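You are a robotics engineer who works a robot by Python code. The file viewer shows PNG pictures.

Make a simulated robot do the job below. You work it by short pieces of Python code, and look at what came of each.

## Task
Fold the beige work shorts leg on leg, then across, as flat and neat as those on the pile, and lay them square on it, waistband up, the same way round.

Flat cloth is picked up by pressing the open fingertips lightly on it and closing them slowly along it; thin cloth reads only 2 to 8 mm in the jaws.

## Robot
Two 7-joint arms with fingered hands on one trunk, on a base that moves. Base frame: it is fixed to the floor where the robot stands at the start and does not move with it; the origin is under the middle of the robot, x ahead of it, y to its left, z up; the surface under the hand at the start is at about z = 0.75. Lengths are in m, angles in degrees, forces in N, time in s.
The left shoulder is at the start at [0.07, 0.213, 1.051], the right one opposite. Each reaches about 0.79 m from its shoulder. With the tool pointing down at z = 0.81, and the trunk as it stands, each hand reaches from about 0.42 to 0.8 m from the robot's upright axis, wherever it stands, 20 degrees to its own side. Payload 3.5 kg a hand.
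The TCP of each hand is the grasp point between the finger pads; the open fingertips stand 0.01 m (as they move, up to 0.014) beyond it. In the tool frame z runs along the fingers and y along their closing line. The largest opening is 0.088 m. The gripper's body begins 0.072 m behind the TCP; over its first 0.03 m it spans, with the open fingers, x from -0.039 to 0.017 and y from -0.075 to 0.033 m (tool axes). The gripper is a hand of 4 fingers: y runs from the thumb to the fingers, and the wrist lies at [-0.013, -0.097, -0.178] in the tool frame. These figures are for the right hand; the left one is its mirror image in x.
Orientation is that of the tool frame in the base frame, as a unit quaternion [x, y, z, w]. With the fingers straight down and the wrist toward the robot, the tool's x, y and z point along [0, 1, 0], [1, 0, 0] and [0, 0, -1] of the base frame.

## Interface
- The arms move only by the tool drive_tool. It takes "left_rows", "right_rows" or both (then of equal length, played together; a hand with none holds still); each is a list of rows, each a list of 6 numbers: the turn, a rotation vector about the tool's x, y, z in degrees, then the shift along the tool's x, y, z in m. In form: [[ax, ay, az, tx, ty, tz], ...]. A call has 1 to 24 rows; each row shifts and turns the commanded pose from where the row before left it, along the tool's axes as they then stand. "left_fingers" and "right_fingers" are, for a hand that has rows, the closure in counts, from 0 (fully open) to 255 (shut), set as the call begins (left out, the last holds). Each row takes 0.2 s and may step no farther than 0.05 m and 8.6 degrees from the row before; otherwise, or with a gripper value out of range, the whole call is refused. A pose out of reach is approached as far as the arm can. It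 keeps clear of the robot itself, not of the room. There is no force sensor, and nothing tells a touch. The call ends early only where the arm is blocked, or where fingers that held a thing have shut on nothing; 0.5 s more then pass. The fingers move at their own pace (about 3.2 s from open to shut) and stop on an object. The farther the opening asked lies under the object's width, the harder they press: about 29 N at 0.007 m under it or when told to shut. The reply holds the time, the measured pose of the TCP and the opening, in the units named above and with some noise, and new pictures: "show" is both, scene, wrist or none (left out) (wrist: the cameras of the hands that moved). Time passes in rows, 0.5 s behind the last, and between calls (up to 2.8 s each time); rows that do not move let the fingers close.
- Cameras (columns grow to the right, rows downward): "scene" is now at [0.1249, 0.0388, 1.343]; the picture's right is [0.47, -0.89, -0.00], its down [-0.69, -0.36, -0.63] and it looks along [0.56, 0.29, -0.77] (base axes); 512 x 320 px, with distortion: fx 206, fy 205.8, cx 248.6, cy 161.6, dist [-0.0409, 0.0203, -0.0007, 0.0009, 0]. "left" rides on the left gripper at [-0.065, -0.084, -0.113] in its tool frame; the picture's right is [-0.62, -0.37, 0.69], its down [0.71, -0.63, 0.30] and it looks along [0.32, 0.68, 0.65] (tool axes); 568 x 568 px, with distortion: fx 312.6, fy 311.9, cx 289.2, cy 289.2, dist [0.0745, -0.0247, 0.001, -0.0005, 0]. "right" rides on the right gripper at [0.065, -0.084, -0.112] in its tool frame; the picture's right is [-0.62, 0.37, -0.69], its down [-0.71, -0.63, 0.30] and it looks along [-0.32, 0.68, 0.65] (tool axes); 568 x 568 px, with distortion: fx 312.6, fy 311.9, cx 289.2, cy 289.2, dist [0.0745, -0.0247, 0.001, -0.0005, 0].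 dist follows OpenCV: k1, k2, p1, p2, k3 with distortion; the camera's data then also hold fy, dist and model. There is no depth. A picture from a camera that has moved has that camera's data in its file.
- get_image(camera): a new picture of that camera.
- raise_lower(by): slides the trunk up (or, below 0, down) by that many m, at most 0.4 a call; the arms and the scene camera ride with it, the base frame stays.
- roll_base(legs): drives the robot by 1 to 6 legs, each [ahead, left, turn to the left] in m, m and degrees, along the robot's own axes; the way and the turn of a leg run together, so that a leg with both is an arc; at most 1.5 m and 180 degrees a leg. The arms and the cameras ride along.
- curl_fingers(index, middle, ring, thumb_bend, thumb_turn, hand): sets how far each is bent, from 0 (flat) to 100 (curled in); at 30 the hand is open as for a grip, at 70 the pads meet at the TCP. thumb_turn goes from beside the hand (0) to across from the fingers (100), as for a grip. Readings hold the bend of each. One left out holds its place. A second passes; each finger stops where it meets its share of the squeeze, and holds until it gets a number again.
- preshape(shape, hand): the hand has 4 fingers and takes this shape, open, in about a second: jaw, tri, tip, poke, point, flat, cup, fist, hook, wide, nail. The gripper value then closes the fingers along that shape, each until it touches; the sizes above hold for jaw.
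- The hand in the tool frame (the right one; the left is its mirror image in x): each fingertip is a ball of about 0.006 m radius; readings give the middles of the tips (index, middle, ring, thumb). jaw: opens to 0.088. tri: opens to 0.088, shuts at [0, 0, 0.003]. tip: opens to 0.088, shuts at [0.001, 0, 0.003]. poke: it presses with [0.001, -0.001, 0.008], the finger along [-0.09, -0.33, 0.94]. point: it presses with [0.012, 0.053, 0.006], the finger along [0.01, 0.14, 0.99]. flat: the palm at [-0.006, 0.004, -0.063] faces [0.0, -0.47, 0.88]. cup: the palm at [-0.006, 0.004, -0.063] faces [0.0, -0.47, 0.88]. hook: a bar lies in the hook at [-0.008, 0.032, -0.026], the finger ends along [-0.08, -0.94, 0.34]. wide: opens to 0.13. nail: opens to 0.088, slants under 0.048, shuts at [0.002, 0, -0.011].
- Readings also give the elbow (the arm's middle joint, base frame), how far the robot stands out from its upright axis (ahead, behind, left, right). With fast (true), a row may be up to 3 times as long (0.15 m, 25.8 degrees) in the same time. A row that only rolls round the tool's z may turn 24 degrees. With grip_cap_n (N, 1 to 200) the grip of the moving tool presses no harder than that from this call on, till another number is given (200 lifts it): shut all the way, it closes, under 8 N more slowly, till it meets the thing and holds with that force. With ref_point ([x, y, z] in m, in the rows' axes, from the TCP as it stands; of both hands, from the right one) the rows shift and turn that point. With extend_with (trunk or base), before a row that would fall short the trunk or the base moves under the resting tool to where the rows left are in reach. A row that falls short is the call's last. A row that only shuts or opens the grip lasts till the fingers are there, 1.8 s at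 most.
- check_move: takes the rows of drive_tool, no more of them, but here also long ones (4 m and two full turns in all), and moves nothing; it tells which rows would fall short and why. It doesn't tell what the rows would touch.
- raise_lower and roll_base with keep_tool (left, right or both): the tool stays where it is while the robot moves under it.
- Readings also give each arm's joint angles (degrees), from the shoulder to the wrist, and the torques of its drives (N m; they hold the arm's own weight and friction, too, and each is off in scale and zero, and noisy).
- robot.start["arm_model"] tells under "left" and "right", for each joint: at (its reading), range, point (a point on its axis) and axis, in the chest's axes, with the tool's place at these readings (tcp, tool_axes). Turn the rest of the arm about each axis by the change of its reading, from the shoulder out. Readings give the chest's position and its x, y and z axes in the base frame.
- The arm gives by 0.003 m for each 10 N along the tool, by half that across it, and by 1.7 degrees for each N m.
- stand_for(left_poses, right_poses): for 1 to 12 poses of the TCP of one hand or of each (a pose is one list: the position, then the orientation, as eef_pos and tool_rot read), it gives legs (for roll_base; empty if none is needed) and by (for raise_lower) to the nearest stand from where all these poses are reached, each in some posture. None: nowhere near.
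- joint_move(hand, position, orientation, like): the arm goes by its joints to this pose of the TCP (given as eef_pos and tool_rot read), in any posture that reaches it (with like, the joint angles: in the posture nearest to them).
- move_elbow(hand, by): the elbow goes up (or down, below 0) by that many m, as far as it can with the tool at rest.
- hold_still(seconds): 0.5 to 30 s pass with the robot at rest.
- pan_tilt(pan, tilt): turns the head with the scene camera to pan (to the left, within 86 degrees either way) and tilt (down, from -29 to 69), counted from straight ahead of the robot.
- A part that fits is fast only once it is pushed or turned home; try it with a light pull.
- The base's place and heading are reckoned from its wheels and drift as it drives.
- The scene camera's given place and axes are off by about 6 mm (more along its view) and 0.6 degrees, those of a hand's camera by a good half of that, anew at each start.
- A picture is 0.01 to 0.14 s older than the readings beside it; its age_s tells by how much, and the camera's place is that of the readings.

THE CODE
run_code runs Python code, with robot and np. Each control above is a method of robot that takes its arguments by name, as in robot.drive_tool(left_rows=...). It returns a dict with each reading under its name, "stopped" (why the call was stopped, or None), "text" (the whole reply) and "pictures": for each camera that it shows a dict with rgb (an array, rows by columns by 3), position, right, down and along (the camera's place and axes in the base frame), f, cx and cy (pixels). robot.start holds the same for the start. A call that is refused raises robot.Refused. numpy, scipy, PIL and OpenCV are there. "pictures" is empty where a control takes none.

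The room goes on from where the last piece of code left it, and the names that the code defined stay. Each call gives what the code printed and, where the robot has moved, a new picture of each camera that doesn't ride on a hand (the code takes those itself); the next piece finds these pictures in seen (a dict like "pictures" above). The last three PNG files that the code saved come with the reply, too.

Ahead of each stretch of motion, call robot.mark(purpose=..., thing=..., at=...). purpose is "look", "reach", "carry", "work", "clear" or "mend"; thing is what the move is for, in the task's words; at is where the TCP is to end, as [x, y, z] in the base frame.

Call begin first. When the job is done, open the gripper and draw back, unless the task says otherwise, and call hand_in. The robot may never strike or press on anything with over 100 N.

Request:
begin()

```text
The code runs in /workdir/runs/start0.
t: 0.0
left_eef_pos: [0.3976, 0.4107, 0.982]
left_tool_rot: [0.708, 0.707, -0.002, 0.002]
left_finger_gap: 0.0877
left_shape: jaw
left_bend: [30.0, 30.0, 30.0, 30.0, 97.0]
left_fingertips: [[-0.0055, 0.0487, 0.0022], [0.0093, 0.0499, 0.0022], [0.0231, 0.0496, 0.0003], [0.0002, -0.0503, 0.0012]]
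left_joint angles: [153.4, -3.7, -68.8, 121.4, -60.5, -12.9, -26.0]
left_joint torques: [8.27, -3.95, -2.26, -4.01, -0.44, 0.4, 0.03]
left_elbow: [0.212, 0.221, 1.3121]
right_eef_pos: [0.5614, 0.0057, 0.9692]
right_tool_rot: [0.705, 0.709, -0.002, -0.004]
right_finger_gap: 0.0877
right_shape: jaw
right_bend: [30.0, 30.0, 30.0, 30.0, 97.0]
right_fingertips: [[0.0053, 0.0497, 0.0016], [-0.0088, 0.0492, 0.0026], [-0.0224, 0.0501, 0.0014], [-0.0005, -0.0501, 0.0007]]
right_joint angles: [133.4, 1.2, 59.2, 84.6, 59.7, -9.5, -6.0]
right_joint torques: [12.31, 3.19, 3.71, -3.31, -0.13, 0.53, 0.07]
right_elbow: [0.295, -0.194, 1.2438]
trunk travel left (down, up): [-0.615, 0.225]
robot x, y, heading: [0.0011, -0.0028, 0.2]
stands out: [0.63, 0.26, 0.47, 0.28]
chest position: [0.003, 0.0012, 1.0513]
chest axes: [[1.0, 0.0, -0.0029], [0.0, 1.0, -0.0011], [0.0029, 0.0011, 1.0]]
head pan, tilt: [27.7, 50.5]
at 0 s; pictures: scene
```

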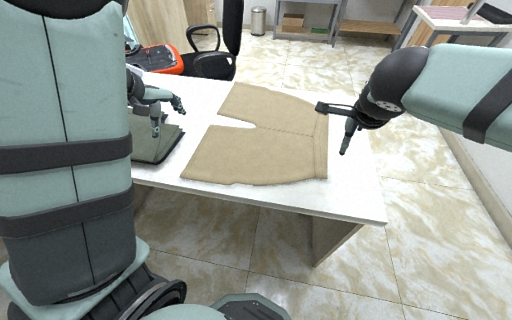

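```python
import numpy as np, cv2, json
from PIL import Image
print(robot.start.keys())
print(robot.start['arm_model'])
def save(pic,name,s=1):
    im=Image.fromarray(pic['rgb'])
    if s!=1: im=im.resize((int(im.width*s),int(im.height*s)),Image.BICUBIC)
    im.save(name)
P={}
for c in ['scene','left','right']:
    r=robot.get_image(camera=c)
    P[c]=r['pictures'][c]
    print({k:v for k,v in P[c].items() if k!='rgb'})
save(P['scene'],'scene.png',3)
save(P['left'],'left.png',1.5)
save(P['right'],'right.png',1.5)
```

```text
dict_keys(['stopped', 'text', 't', 'left_eef_pos', 'left_tool_rot', 'left_finger_gap', 'left_shape', 'left_bend', 'left_fingertips', 'left_joint angles', 'left_joint torques', 'left_elbow', 'right_eef_pos', 'right_tool_rot', 'right_finger_gap', 'right_shape', 'right_bend', 'right_fingertips', 'right_joint angles', 'right_joint torques', 'right_elbow', 'trunk travel left (down, up)', 'robot x, y, heading', 'stands out', 'chest position', 'chest axes', 'head pan, tilt', 'pictures', 'arm_model'])
{'left': {'at': [153.41, -3.75, -68.81, 121.41, -60.52, -12.92, -25.99], 'range': [[-66.0, 170.0], [-23.0, 147.0], [-147.0, 147.0], [2.0, 144.0], [-84.0, 84.0], [-115.0, 115.0], [-172.0, 172.0]], 'point': [[0.067, 0.1443, 0.0005], [0.067, 0.2117, 0.0006], [0.1063, 0.2059, 0.0797], [0.2081, 0.2191, 0.2612], [0.2395, 0.4151, 0.1586], [0.2938, 0.4219, 0.1114], [0.3271, 0.4217, 0.0676]], 'axis': [[0.0, -1.0, -0.0011], [-0.8955, -0.0005, 0.445], [-0.444, 0.0664, -0.8935], [-0.8245, 0.3602, 0.4365], [0.5618, 0.4283, 0.7078], [0.3465, -0.8987, 0.2688], [-0.6065, 0.0039, 0.7951]], 'slides': [False, False, False, False, False, False, False], 'tcp': [0.3917, 0.4085, -0.0659], 'tool_axes': [[0.0021, 1.0, -0.0033], [1.0, -0.0021, 0.0059], [0.0059, -0.0034, -1.0]]}, 'right':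 {'at': [133.41, 1.17, 59.17, 84.59, 59.69, -9.47, -6.01], 'range': [[-66.0, 170.0], [-23.0, 147.0], [-147.0, 147.0], [2.0, 144.0], [-84.0, 84.0], [-115.0, 115.0], [-172.0, 172.0]], 'point': [[0.067, -0.1465, 0.0002], [0.067, -0.214, 0.0001], [0.1311, -0.2159, 0.0611], [0.2913, -0.1954, 0.1931], [0.407, -0.0093, 0.1493], [0.4593, -0.0101, 0.0993], [0.4923, -0.0098, 0.0553]], 'axis': [[0.0, -1.0, -0.0011], [0.6893, 0.0008, -0.7245], [0.7243, -0.0212, 0.6892], [-0.5844, 0.5117, 0.6299], [-0.6866, 0.1021, -0.7199], [-0.0785, -0.9947, -0.0661], [0.6, 0.0058, -0.8]], 'slides': [False, False, False, False, False, False, False], 'tcp': [0.5557, 0.0036, -0.0787], 'tool_axes': [[-0.0053, 1.0, 0.0033], [1.0, 0.0053, -0.0023], [-0.0023, 0.0033, -1.0]]}}
{'position': array([0.1249, 0.0388, 1.343 ]), 'right': array([ 4.653e-01, -8.852e-01, -4.000e-04]), 'down': array([-0.6852, -0.3599, -0.6332]), 'along': array([ 0.5604,  0.2949, -0.774 ]), 'f': 206.0, 'cx': 248.6, 'cy': 161.6, 'fy': 205.8, 'dist': array([-0.0409,  0.0203, -0.0007,  0.0009,  0.    ]), 'model': 'radial', 'age_s': 0.096}
{'position': array([0.3135, 0.3455, 1.0947]), 'right': array([-0.3703, -0.6231, -0.6889]), 'down': array([-0.6282,  0.7143, -0.3085]), 'along': array([ 0.6843,  0.3185, -0.656 ]), 'f': 312.6, 'cx': 289.2, 'cy': 289.2, 'fy': 311.9, 'dist': array([ 0.0745, -0.0247,  0.001 , -0.0005,  0.    ]), 'model': 'radial', 'age_s': 0.119}
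{'position': array([0.4779, 0.071 , 1.0818]), 'right': array([ 0.3772, -0.6188,  0.6891]), 'down': array([-0.6294, -0.7171, -0.2994]), 'along': array([ 0.6795, -0.3208, -0.6599]), 'f': 312.6, 'cx': 289.2, 'cy': 289.2, 'fy': 311.9, 'dist': array([ 0.0745, -0.0247,  0.001 , -0.0005,  0.    ]), 'model': 'radial', 'age_s': 0.093}
at 0 s; pictures: scene.png, left.png, right.png
```

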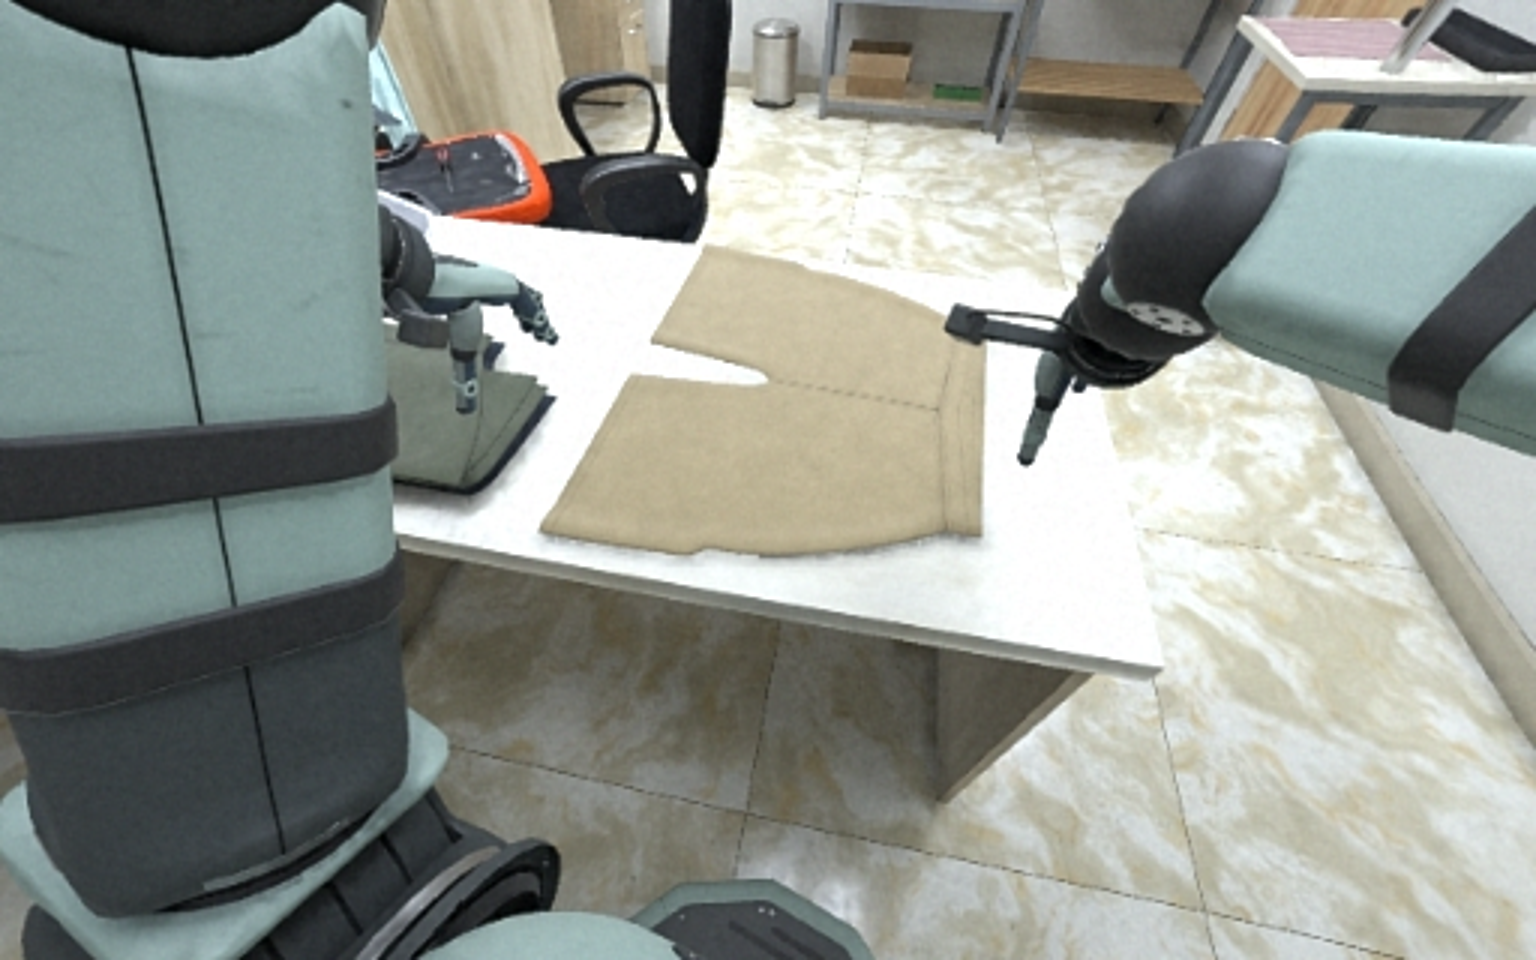

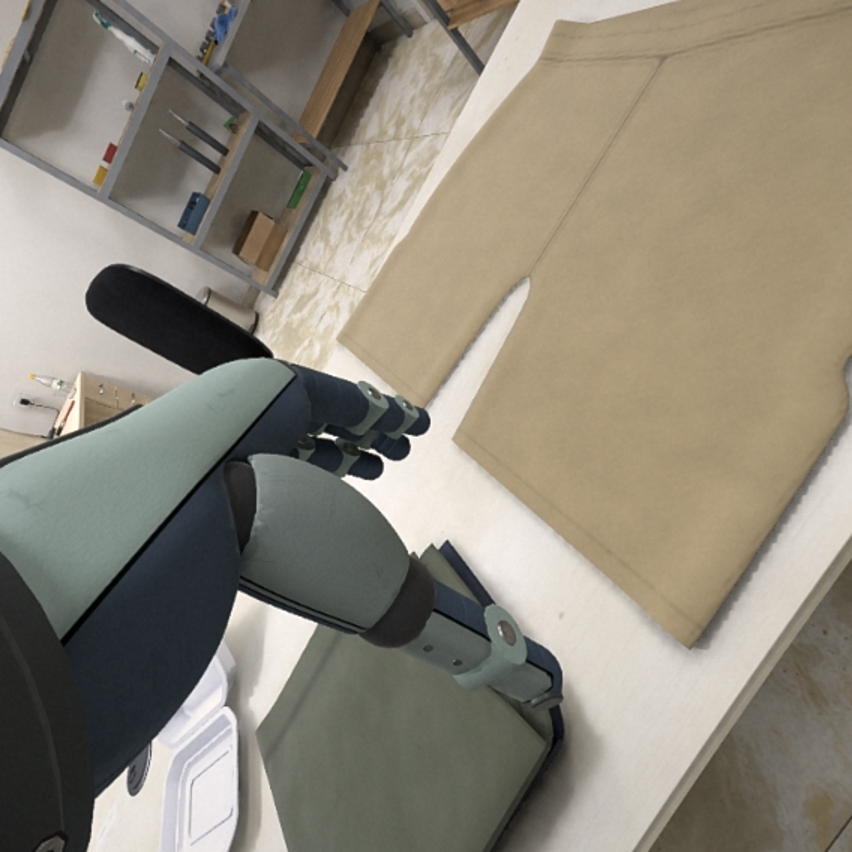

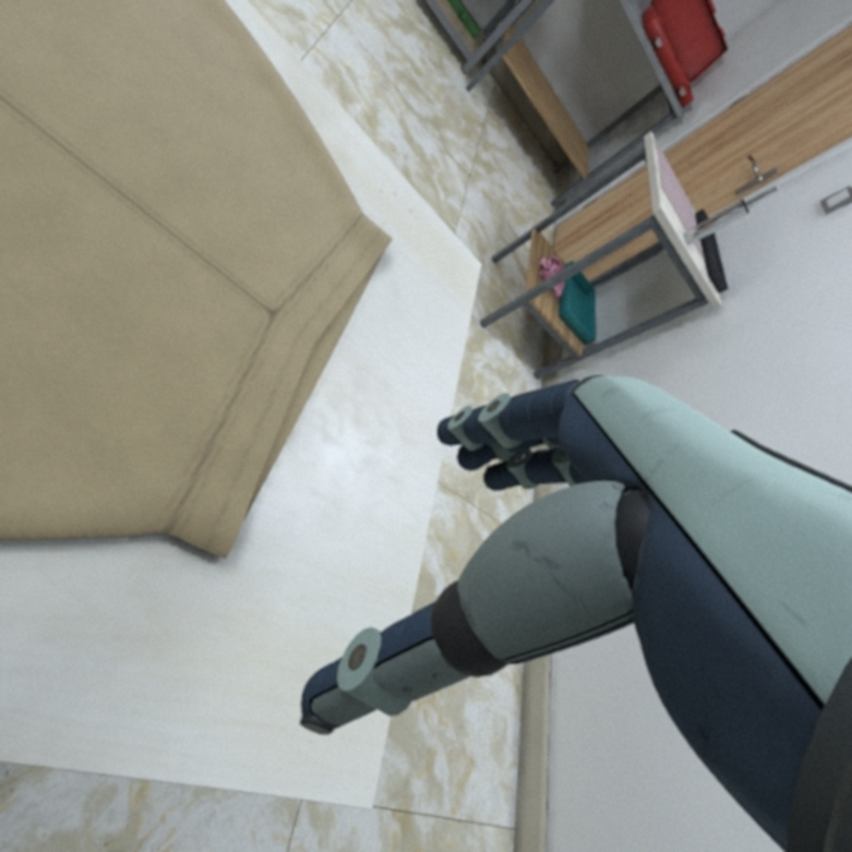

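```python
def KD(p):
    return np.array([[p['f'],0,p['cx']],[0,p.get('fy',p['f']),p['cy']],[0,0,1.]]),np.array(p['dist'],float)
def RC(p):
    R=np.array([p['right'],p['down'],p['along']],float)
    U,_,Vt=np.linalg.svd(R); return U@Vt
def proj(p,X):
    X=np.atleast_2d(np.array(X,float))
    Xc=(X-np.array(p['position']))@RC(p).T
    K,D=KD(p)
    z=Xc[:,2]; x=Xc[:,0]/z; y=Xc[:,1]/z
    r2=x*x+y*y
    f=1+D[0]*r2+D[1]*r2**2+D[4]*r2**3
    xd=x*f+2*D[2]*x*y+D[3]*(r2+2*x*x); yd=y*f+D[2]*(r2+2*y*y)+2*D[3]*x*y
    u=K[0,0]*xd+K[0,2]; v=K[1,1]*yd+K[1,2]
    bad=(z<=0.01)|(r2>2.6)
    u[bad]=-1e4; v[bad]=-1e4
    return np.stack([u,v],1)
def ray(p,uv):
    K,D=KD(p)
    n=cv2.undistortPointsIter(np.array(uv,float).reshape(-1,1,2),K,D,None,None,(3,100,1e-10)).reshape(-1,2)
    d=np.c_[n,np.ones(len(n))]@RC(p)
    return d/np.linalg.norm(d,axis=1,keepdims=True)
def onz(p,uv,z=0.75):
    d=ray(p,uv); o=np.array(p['position'])
    return o+d*((z-o[2])/d[:,2])[:,None]
def tri(obs):
    A=np.zeros((3,3));b=np.zeros(3)
    for p,uv in obs:
        d=ray(p,[uv])[0]; M=np.eye(3)-np.outer(d,d); A+=M; b+=M@np.array(p['position'])
    X=np.linalg.solve(A,b)
    res=[np.linalg.norm(np.cross(ray(p,[uv])[0],X-np.array(p['position']))) for p,uv in obs]
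    return X,res
def top(p,name=None,z=0.75,xr=(0.1,1.15),yr=(-0.25,1.0),s=1000,grid=True):
    H=int((xr[1]-xr[0])*s);W=int((yr[1]-yr[0])*s)
    xs=xr[1]-(np.arange(H)+.5)/s; ys=yr[1]-(np.arange(W)+.5)/s
    XX,YY=np.meshgrid(xs,ys,indexing='ij')
    uv=proj(p,np.c_[XX.ravel(),YY.ravel(),np.full(XX.size,z)]).astype(np.float32)
    im=cv2.remap(p['rgb'],uv[:,0].reshape(H,W),uv[:,1].reshape(H,W),cv2.INTER_CUBIC)
    im=np.ascontiguousarray(im)
    if grid:
        ov=im.copy()
        for x in np.arange(np.ceil(xr[0]*10)/10,xr[1],0.1):
            r=int((xr[1]-x)*s); cv2.line(ov,(0,r),(W,r),(255,0,0),1); cv2.putText(im,'%.1f'%x,(2,r-2),0,0.5,(255,0,0),1);cv2.putText(ov,'%.1f'%x,(2,r-2),0,0.5,(255,0,0),1)
        for y in np.arange(np.ceil(yr[0]*10)/10,yr[1],0.1):
            c=int((yr[1]-y)*s); cv2.line(ov,(c,0),(c,H),(255,0,0),1); cv2.putText(im,'%.1f'%y,(c+2,14),0,0.5,(255,0,0),1);cv2.putText(ov,'%.1f'%y,(c+2,14),0,0.5,(255,0,0),1)
        im=cv2.addWeighted(im,0.7,ov,0.3,0)
    if name: Image.fromarray(im).save(name)
    return im
for c in P: top(P[c],'top_%s.png'%c)
P0=dict(P)
```

```text
at 0 s; pictures: top_scene.png, top_left.png, top_right.png
```

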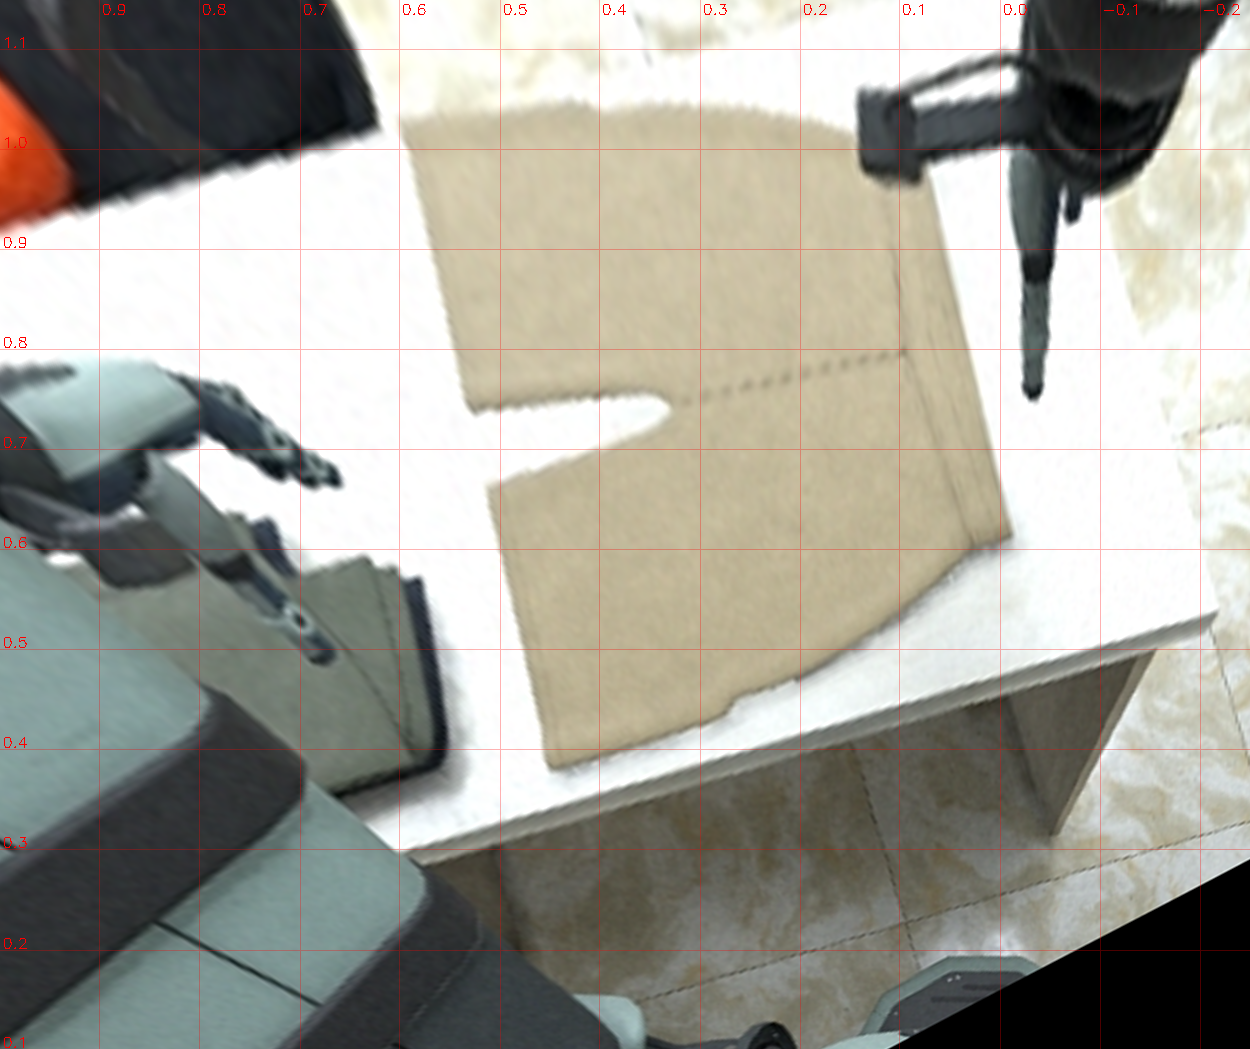

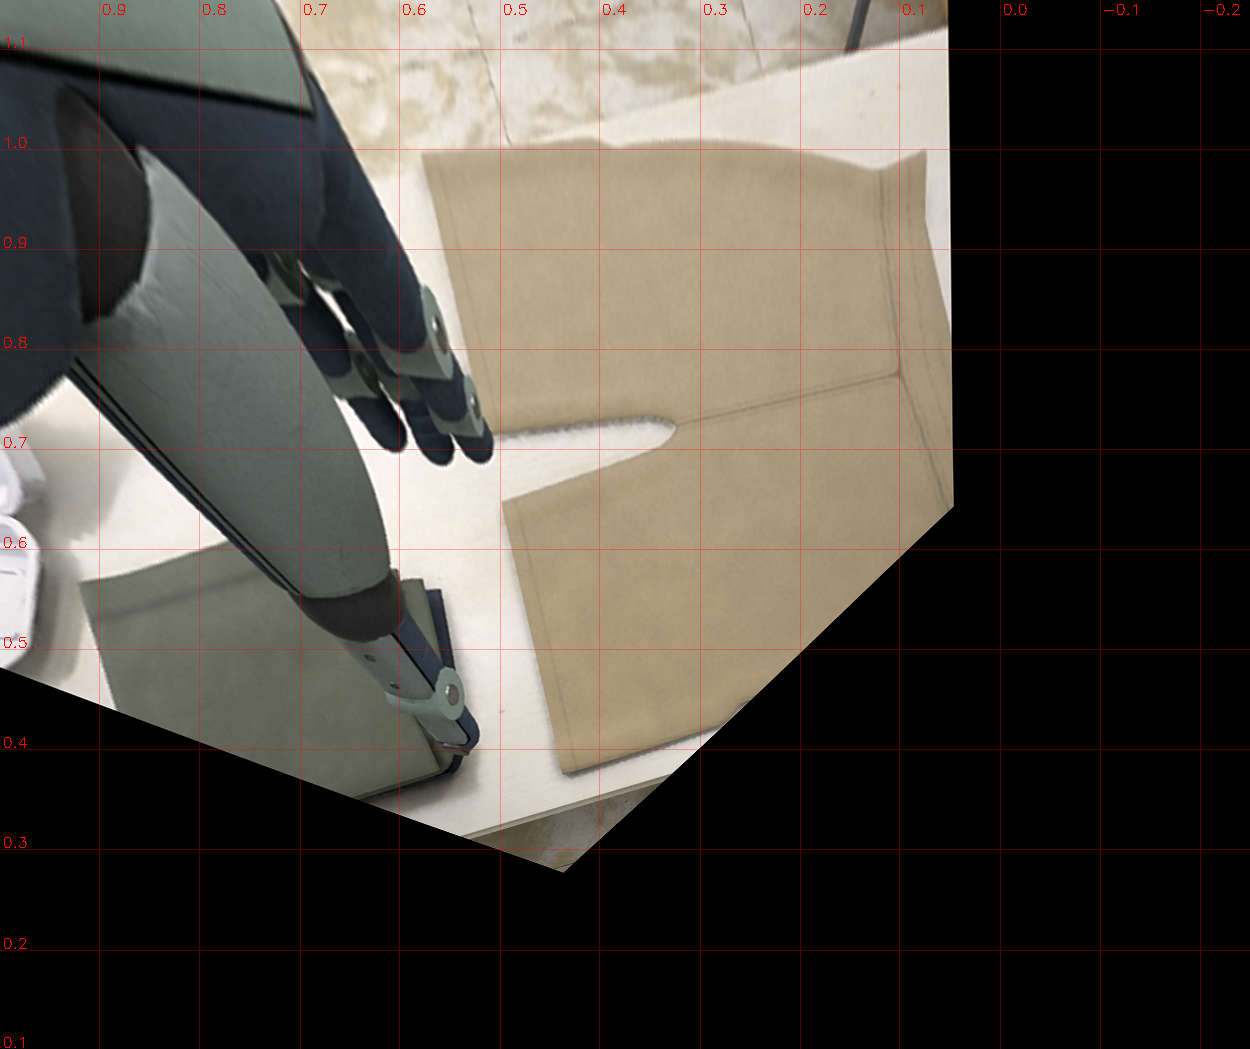

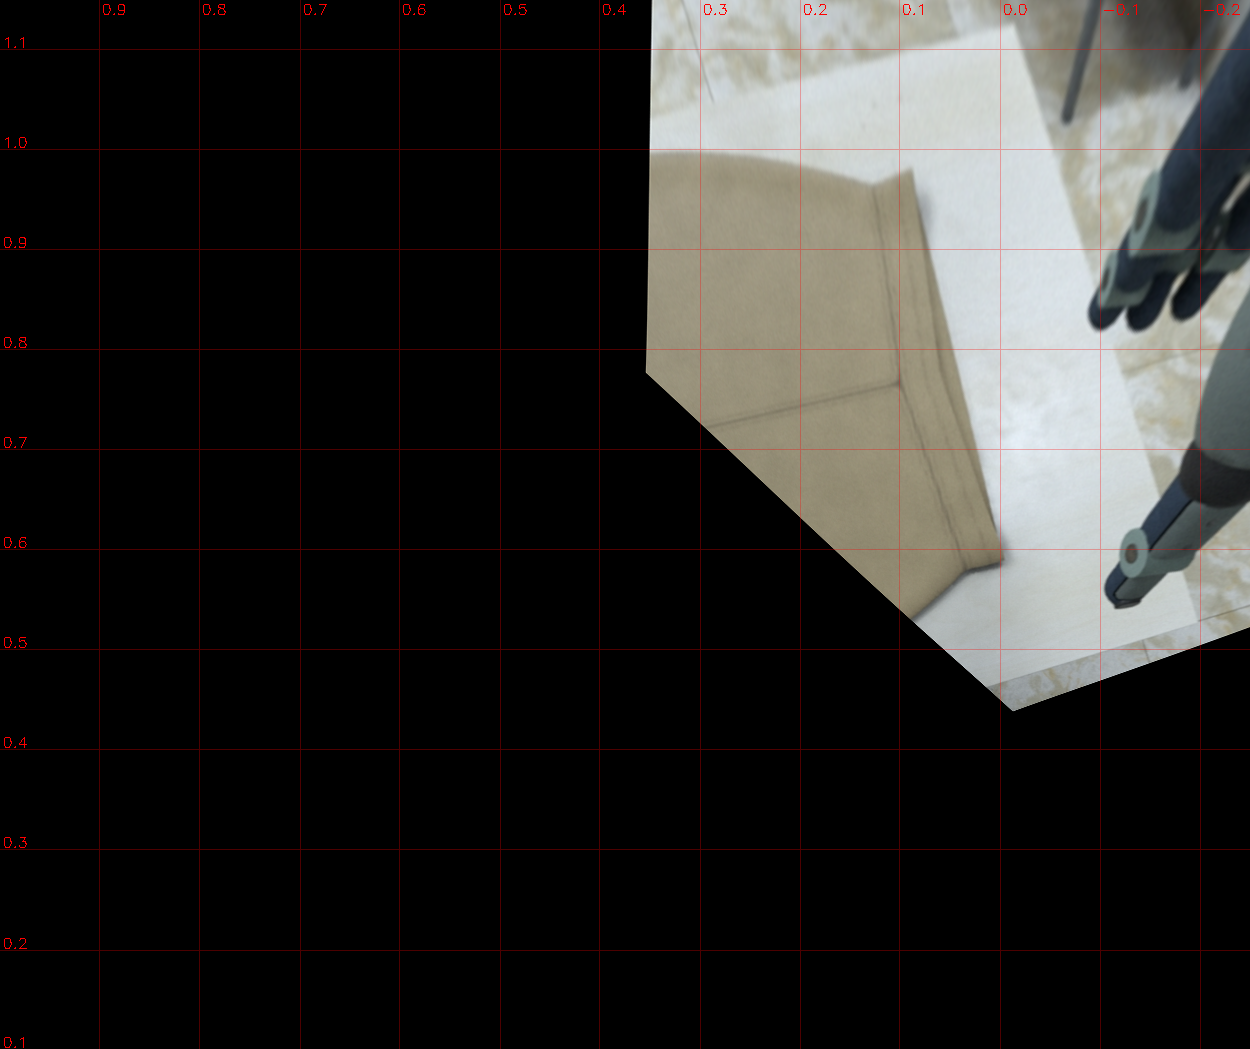

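```python
def crop(p,box,s,name):
    im=Image.fromarray(p['rgb']).crop(box); im=im.resize((im.width*s,im.height*s),Image.BICUBIC)
    a=np.array(im)
    for u in range((box[0]//20+1)*20,box[2],20):
        x=int((u-box[0]+.5)*s); cv2.line(a,(x,0),(x,8),(255,0,0),1); cv2.putText(a,str(u),(x+2,20),0,0.4,(255,0,0),1)
    for v in range((box[1]//20+1)*20,box[3],20):
        y=int((v-box[1]+.5)*s); cv2.line(a,(0,y),(8,y),(255,0,0),1); cv2.putText(a,str(v),(10,y+4),0,0.4,(255,0,0),1)
    Image.fromarray(a).save(name)
def avg(cam,n=6):
    ps=[robot.get_image(camera=cam)['pictures'][cam] for i in range(n)]
    p=dict(ps[0]); p['rgb']=np.mean([q['rgb'].astype(float) for q in ps],0).round().astype(np.uint8)
    for k in ['position','right','down','along']: p[k]=np.mean([q[k] for q in ps],0)
    return p
P0={c:avg(c) for c in ['scene','left','right']}
crop(P0['scene'],(120,70,400,230),5,'a.png')
crop(P0['left'],(140,330,420,568),4,'b.png')
S,L,R=P0['scene'],P0['left'],P0['right']
print('seam/waist',tri([(S,(313,136.3)),(L,(441.3,38)),(R,(181.5,208.5))]), tri([(L,(441.3,38)),(R,(181.5,208.5))]))
print('crotch',tri([(S,(256,126.3)),(L,(352.5,184))]))
print('near hem out',tri([(S,(180,176)),(L,(461,432))]))
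print('near hem in',tri([(S,(210,124.6)),(L,(302,292))]))
print('far hem out',tri([(S,(235,81.5)),(L,(224,226))]))
print('near waist',tri([(S,(327,178)),(R,(151.5,371))]))
print('table corner',tri([(S,(387,222)),(R,(249,538))]))
```

```text
seam/waist (array([0.77998583, 0.0971691 , 0.75078316]), [np.float64(0.013521915432676028), np.float64(0.0032865786059741715), np.float64(0.011192544776492269)]) (array([0.76977622, 0.10226448, 0.75206379]), [np.float64(0.00391916352092639), np.float64(0.003919163520926322)])
crotch (array([0.7324287 , 0.32390055, 0.75112908]), [np.float64(0.007385159072431913), np.float64(0.007385159072431671)])
near hem out (array([0.36968116, 0.42749341, 0.78086037]), [np.float64(6.0848765621058465e-05), np.float64(6.08487656210323e-05)])
near hem in (array([0.62975658, 0.48707015, 0.77574531]), [np.float64(0.005932139941441053), np.float64(0.0059321399414406254)])
far hem out (array([1.01639767, 0.58917571, 0.74601323]), [np.float64(0.008568820772152503), np.float64(0.008568820772152267)])
near waist (array([ 0.5811218 , -0.00339063,  0.78788984]), [np.float64(0.006999444012028653), np.float64(0.006999444012028562)])
table corner (array([ 0.53363015, -0.21089474,  0.74768137]), [np.float64(0.008259407020937297), np.float64(0.008259407020937278)])
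at 0 s; pictures: a.png, b.png
```

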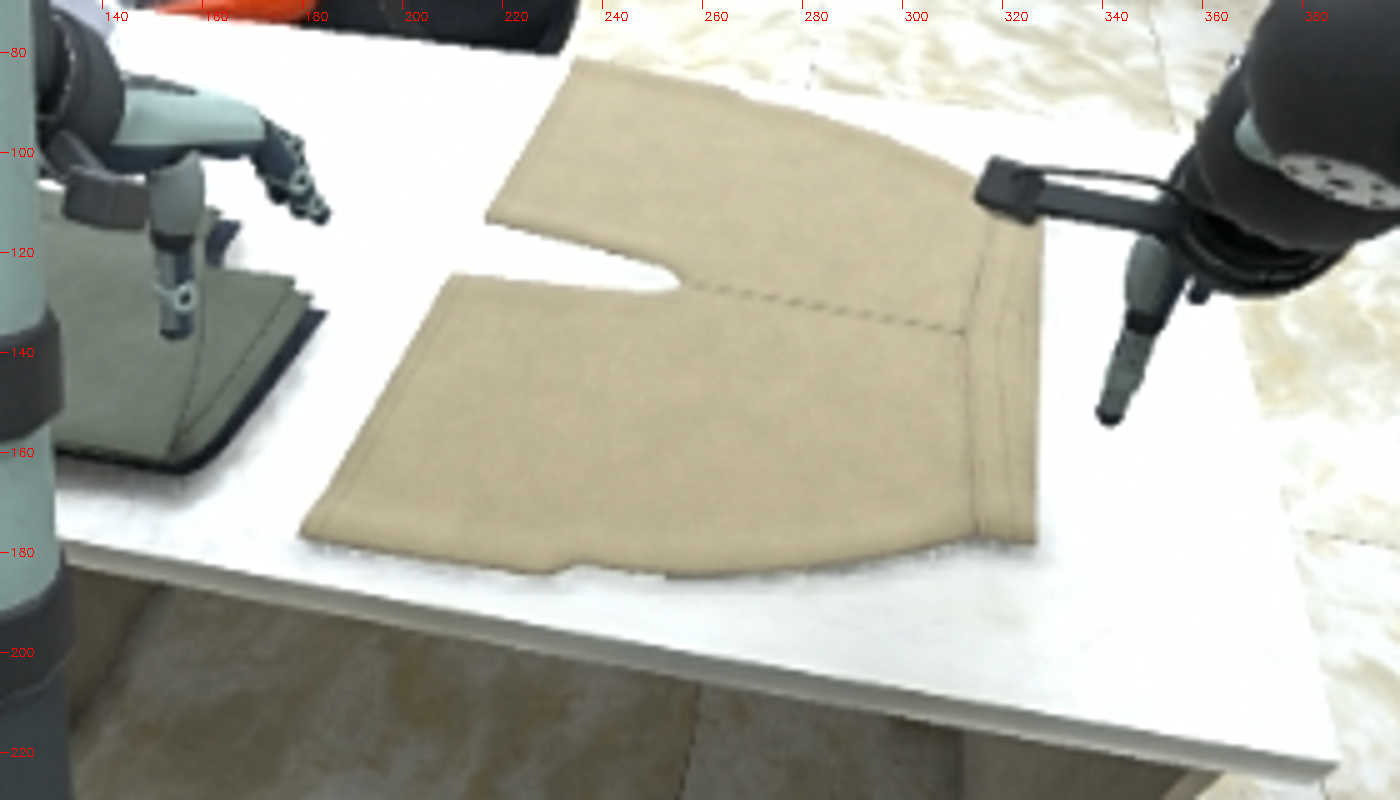

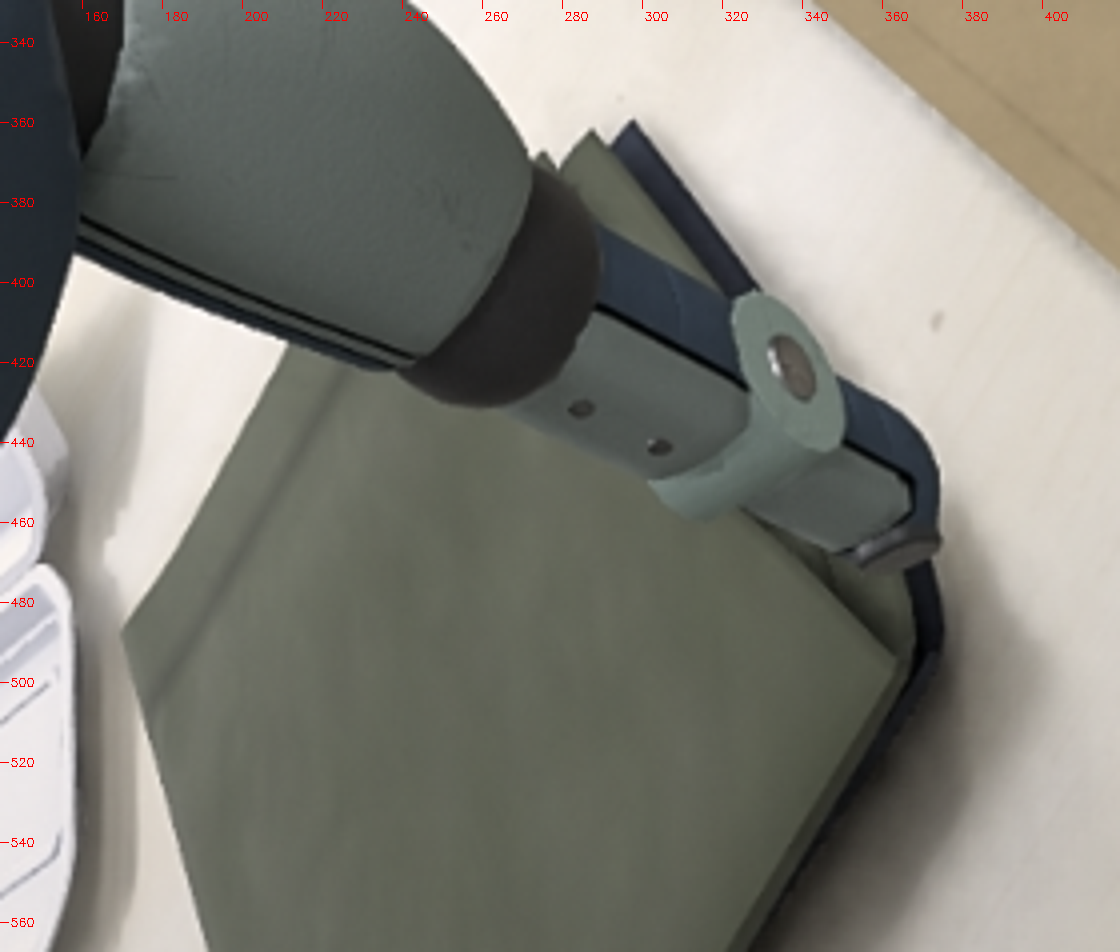

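```python
from scipy.spatial.transform import Rotation as Rot, Slerp
from scipy.optimize import least_squares
AM=robot.start['arm_model']
def fk(hand,q,full=False):
    m=AM[hand]; R=np.eye(3); t=np.zeros(3); pts=[]
    for i in range(7):
        p=np.array(m['point'][i]); ax=np.array(m['axis'][i]); ax=ax/np.linalg.norm(ax)
        pts.append(R@p+t)
        Ri=Rot.from_rotvec(ax*np.radians(q[i]-m['at'][i])).as_matrix()
        t=R@(p-Ri@p)+t; R=R@Ri
    pos=R@np.array(m['tcp'])+t; Rt=R@np.array(m['tool_axes']).T
    return (pos,Rt,pts) if full else (pos,Rt)
def ik(hand,pos,Rt,q0=None,w=0.0003,marg=3):
    m=AM[hand]; q0=np.array(m['at'] if q0 is None else q0,float); rg=np.array(m['range'])
    lo,hi=rg[:,0]+marg,rg[:,1]-marg
    def f(q):
        p,R=fk(hand,q)
        return np.r_[(p-pos)*10,Rot.from_matrix(R@Rt.T).as_rotvec()*2,(q-q0)*w]
    s=least_squares(f,np.clip(q0,lo+.01,hi-.01),bounds=(lo,hi),max_nfev=60)
    p,R=fk(hand,s.x)
    return s.x,np.linalg.norm(p-pos),np.degrees(Rot.from_matrix(R@Rt.T).magnitude())
R0=np.array([[0,1,0],[1,0,0],[0,0,-1.]]).T
def Rz(d): return Rot.from_euler('z',d,degrees=True).as_matrix()
def Ry(d): return Rot.from_euler('y',d,degrees=True).as_matrix()
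def Rx(d): return Rot.from_euler('x',d,degrees=True).as_matrix()
def ori(yaw,tilt=0,roll=0):
    # tilt>0: fingers point forward (along yaw direction)
    return Rz(yaw)@Rx(roll)@Ry(-tilt)@R0
for z in [0.76,0.9,1.03]:
  for tilt in [-30,0,30]:
    s=''
    for x in [0.25,0.3,0.35,0.4,0.5,0.6,0.65,0.7,0.75,0.8]:
        q,e,a=ik('left',np.array([x,0.22,z-1.051]),ori(0,tilt))
        s+=' %.2f:%s'%(x,'ok' if e<0.003 and a<1.5 else '--')
    print(z,tilt,s)
print('floor pts',onz(S,[(149,188),(134,214),(314,267),(312,218)],0))
print(onz(L,[(441.3,38),(352.5,184),(461,432),(302,292),(224,226),(370,13)],0.758))
print(onz(R,[(181.5,208.5),(151.5,371),(261,158)],0.758))
```

```text
0.76 -30  0.25:-- 0.30:ok 0.35:ok 0.40:ok 0.50:ok 0.60:ok 0.65:ok 0.70:-- 0.75:-- 0.80:--
0.76 0  0.25:-- 0.30:-- 0.35:-- 0.40:ok 0.50:ok 0.60:ok 0.65:ok 0.70:ok 0.75:-- 0.80:--
0.76 30  0.25:-- 0.30:-- 0.35:-- 0.40:-- 0.50:ok 0.60:ok 0.65:ok 0.70:ok 0.75:ok 0.80:ok
0.9 -30  0.25:-- 0.30:-- 0.35:ok 0.40:ok 0.50:ok 0.60:ok 0.65:ok 0.70:-- 0.75:-- 0.80:--
0.9 0  0.25:-- 0.30:-- 0.35:-- 0.40:-- 0.50:ok 0.60:ok 0.65:ok 0.70:ok 0.75:ok 0.80:--
0.9 30  0.25:-- 0.30:-- 0.35:-- 0.40:-- 0.50:ok 0.60:ok 0.65:ok 0.70:ok 0.75:ok 0.80:ok
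1.03 -30  0.25:-- 0.30:-- 0.35:-- 0.40:ok 0.50:ok 0.60:ok 0.65:-- 0.70:-- 0.75:-- 0.80:--
1.03 0  0.25:-- 0.30:-- 0.35:-- 0.40:-- 0.50:ok 0.60:ok 0.65:ok 0.70:ok 0.75:-- 0.80:--
1.03 30  0.25:-- 0.30:-- 0.35:-- 0.40:-- 0.50:-- 0.60:ok 0.65:ok 0.70:ok 0.75:ok 0.80:ok
floor pts [[ 0.50781292  1.10691934  0.        ]
 [ 0.29751869  1.04395889  0.        ]
 [ 0.5563209  -0.17575434  0.        ]
 [ 0.85435238 -0.07218416  0.        ]]
[[0.76768935 0.10632692 0.758     ]
 [0.7129742  0.32349553 0.758     ]
 [0.37382977 0.43343284 0.758     ]
 [0.63871212 0.49225444 0.758     ]
 [0.97623013 0.57227517 0.758     ]
 [0.98545461 0.08053199 0.758     ]]
[[ 0.75985113  0.09994047  0.758     ]
 [ 0.58876378 -0.00336386  0.758     ]
 [ 0.97035523  0.08865975  0.758     ]]
at 0 s; pictures: none, as the robot has not moved
```

```python
TH=12.8
def W(a,b,z=0.): return Rz(TH)@np.array([a,b,z])
def AB(X): return np.array(X)@Rz(TH)
last=dict(robot.start)
def upd(r):
    global last
    last={**last,**{k:v for k,v in r.items() if k!='pictures'}}
    return r
def base_to(a,b,h,**kw):
    x,y,hd=last['robot x, y, heading']
    d=(W(a,b)-np.array([x,y,0]))@Rz(hd); th=np.radians(h+TH-hd)
    V=np.eye(2) if abs(th)<1e-4 else np.array([[np.sin(th),-(1-np.cos(th))],[1-np.cos(th),np.sin(th)]])/th
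    l=np.linalg.solve(V,d[:2])
    return upd(robot.roll_base(legs=[[float(l[0]),float(l[1]),float(np.degrees(th))]],**kw))
def topab(p,name=None,z=0.758,ar=(0.3,1.15),br=(-0.35,0.9),s=1000,grid=True):
    q=dict(p)
    for k in ['position','right','down','along']: q[k]=AB(p[k])
    return top(q,name,z,ar,br,s,grid)
robot.mark(purpose='reach',thing='beige work shorts',at=[float(v) for v in W(0.48,0.305,0.76)])
r=base_to(-0.12,0.11,0)
print(r['text'])
P1={c:avg(c,4) for c in ['scene','left','right']}
save(P1['left'],'left.png',1.5)
topab(P1['left'],'top_left.png'); topab(P1['scene'],'top_scene.png')
```

```text
t: 1.9
left_eef_pos: [0.1549, 0.5725, 0.9824]
left_tool_rot: [0.627, 0.779, -0.002, 0.004]
left_finger_gap: 0.0877
left_shape: jaw
left_bend: [30.0, 30.0, 30.0, 30.0, 97.0]
left_fingertips: [[-0.0055, 0.0487, 0.0022], [0.0093, 0.0499, 0.0022], [0.0231, 0.0496, 0.0003], [0.0002, -0.0503, 0.0012]]
left_joint angles: [153.5, -3.7, -68.9, 121.4, -60.6, -13.0, -26.0]
left_joint torques: [7.57, -4.46, -1.76, -4.34, -0.35, 0.49, 0.08]
left_elbow: [0.0161, 0.3469, 1.3121]
right_eef_pos: [0.4019, 0.2122, 0.9702]
right_tool_rot: [0.624, 0.781, -0.003, -0.001]
right_finger_gap: 0.0877
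right_shape: jaw
right_bend: [30.0, 30.0, 30.0, 30.0, 97.0]
right_fingertips: [[0.0053, 0.0497, 0.0016], [-0.0088, 0.0492, 0.0026], [-0.0224, 0.0501, 0.0014], [-0.0005, -0.0501, 0.0007]]
right_joint angles: [133.5, 1.1, 59.2, 84.6, 59.7, -9.5, -6.0]
right_joint torques: [11.35, 3.71, 3.12, -4.17, -0.25, 0.48, 0.07]
right_elbow: [0.1861, -0.0411, 1.244]
trunk travel left (down, up): [-0.615, 0.225]
robot x, y, heading: [-0.1418, 0.0884, 12.4]
stands out: [0.62, 0.26, 0.47, 0.28]
chest position: [-0.1421, 0.088, 1.0512]
chest axes: [[0.9767, 0.2147, -0.0015], [-0.2148, 0.9767, -0.002], [0.0011, 0.0023, 1.0]]
head pan, tilt: [27.7, 50.5]
at 2 s; pictures: scene, left.png, top_left.png, top_scene.png
```

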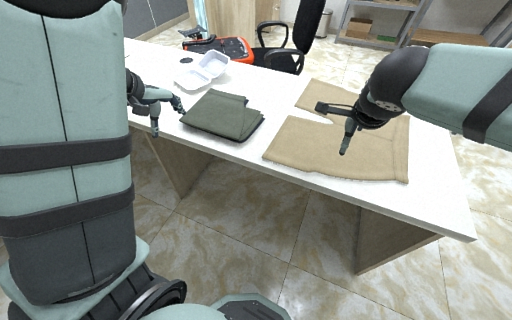

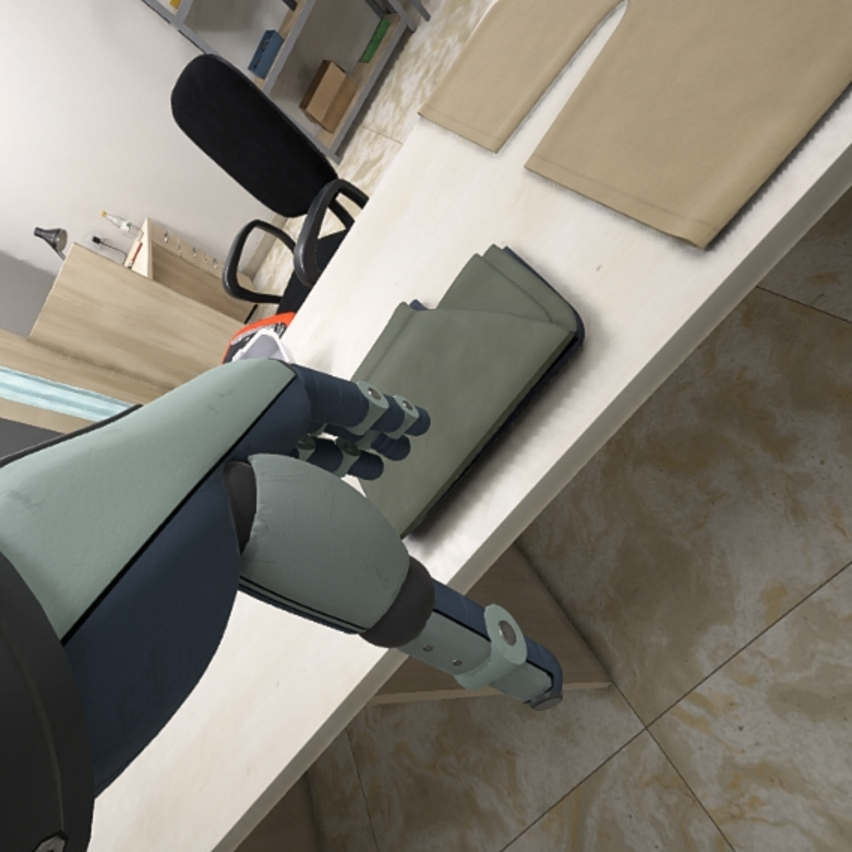

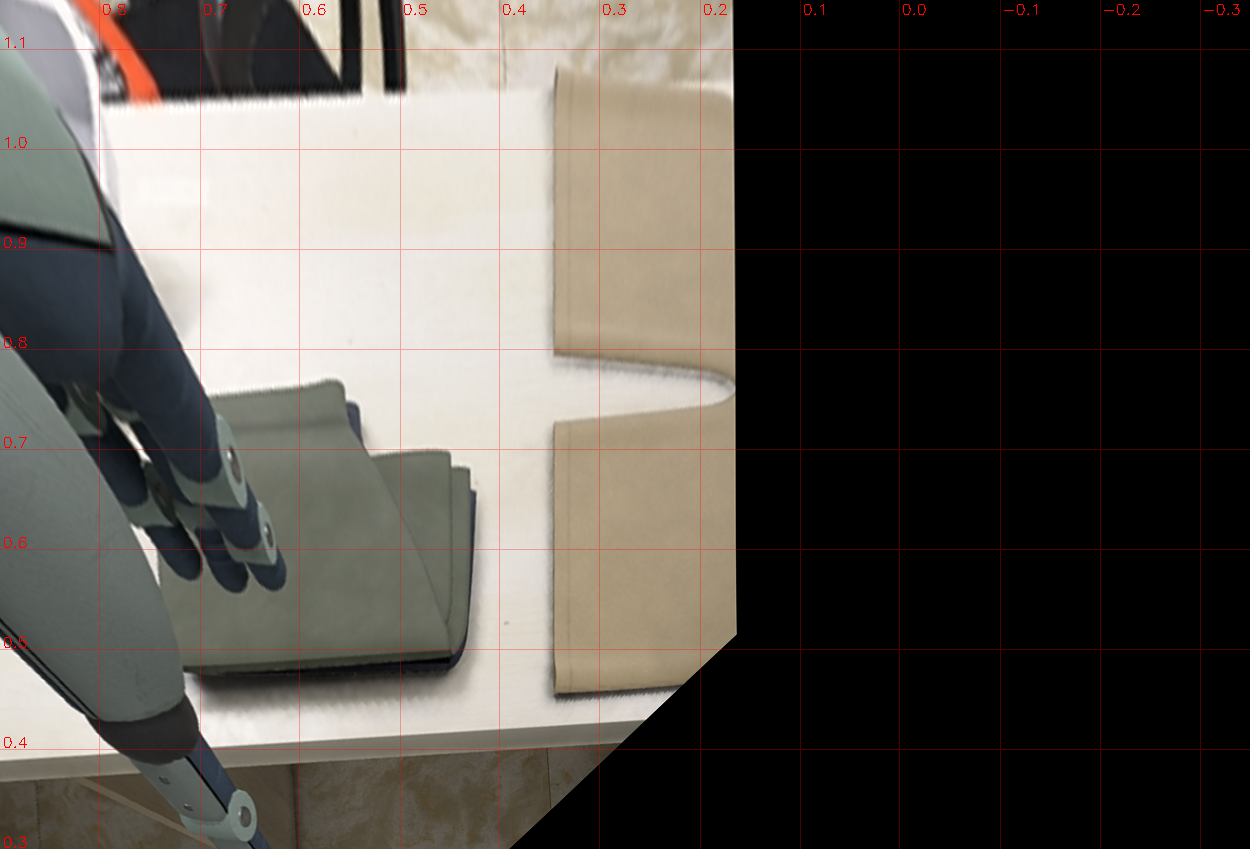

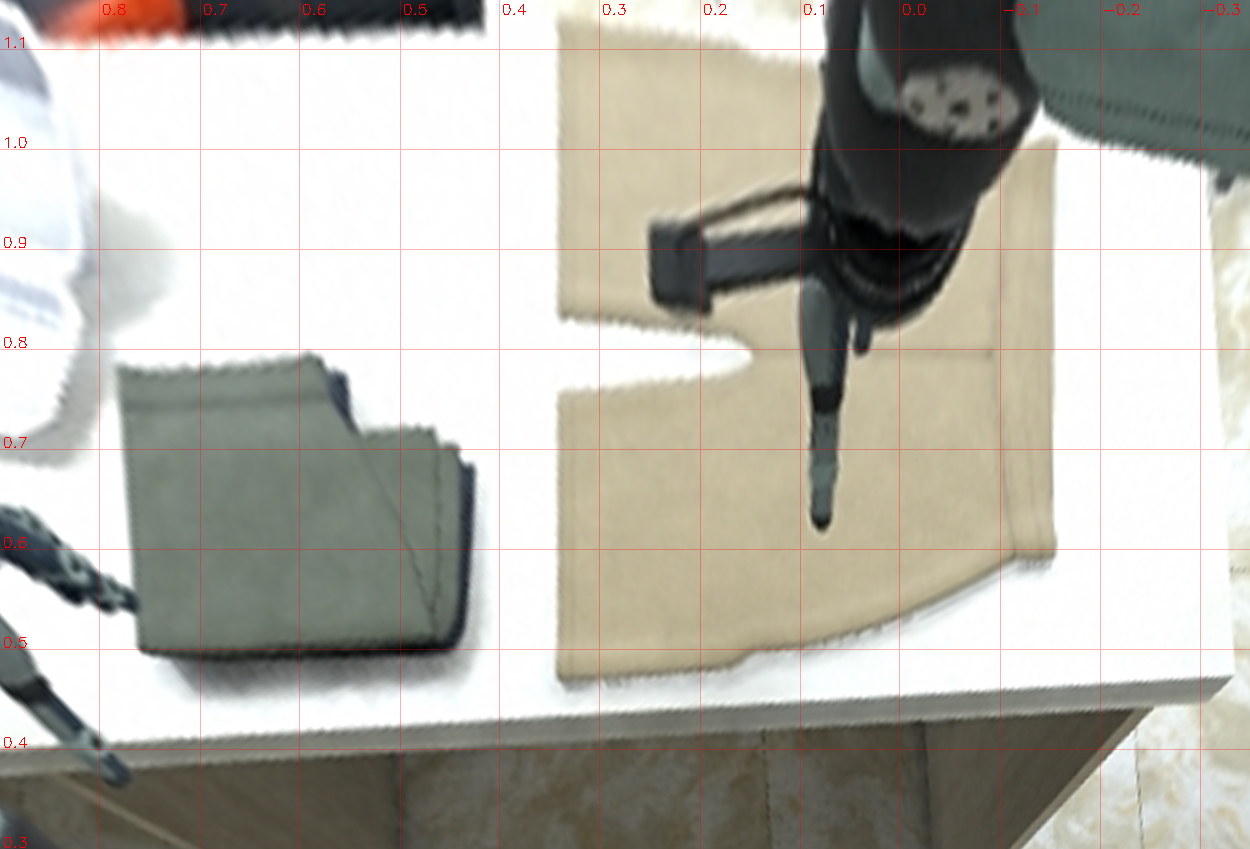

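```python
crop(P1['left'],(220,140,410,380),5,'a.png')
crop(P1['scene'],(165,75,285,155),11,'b.png')
save(P1['right'],'right.png',2)
```

```text
at 2 s; pictures: a.png, b.png, right.png
```

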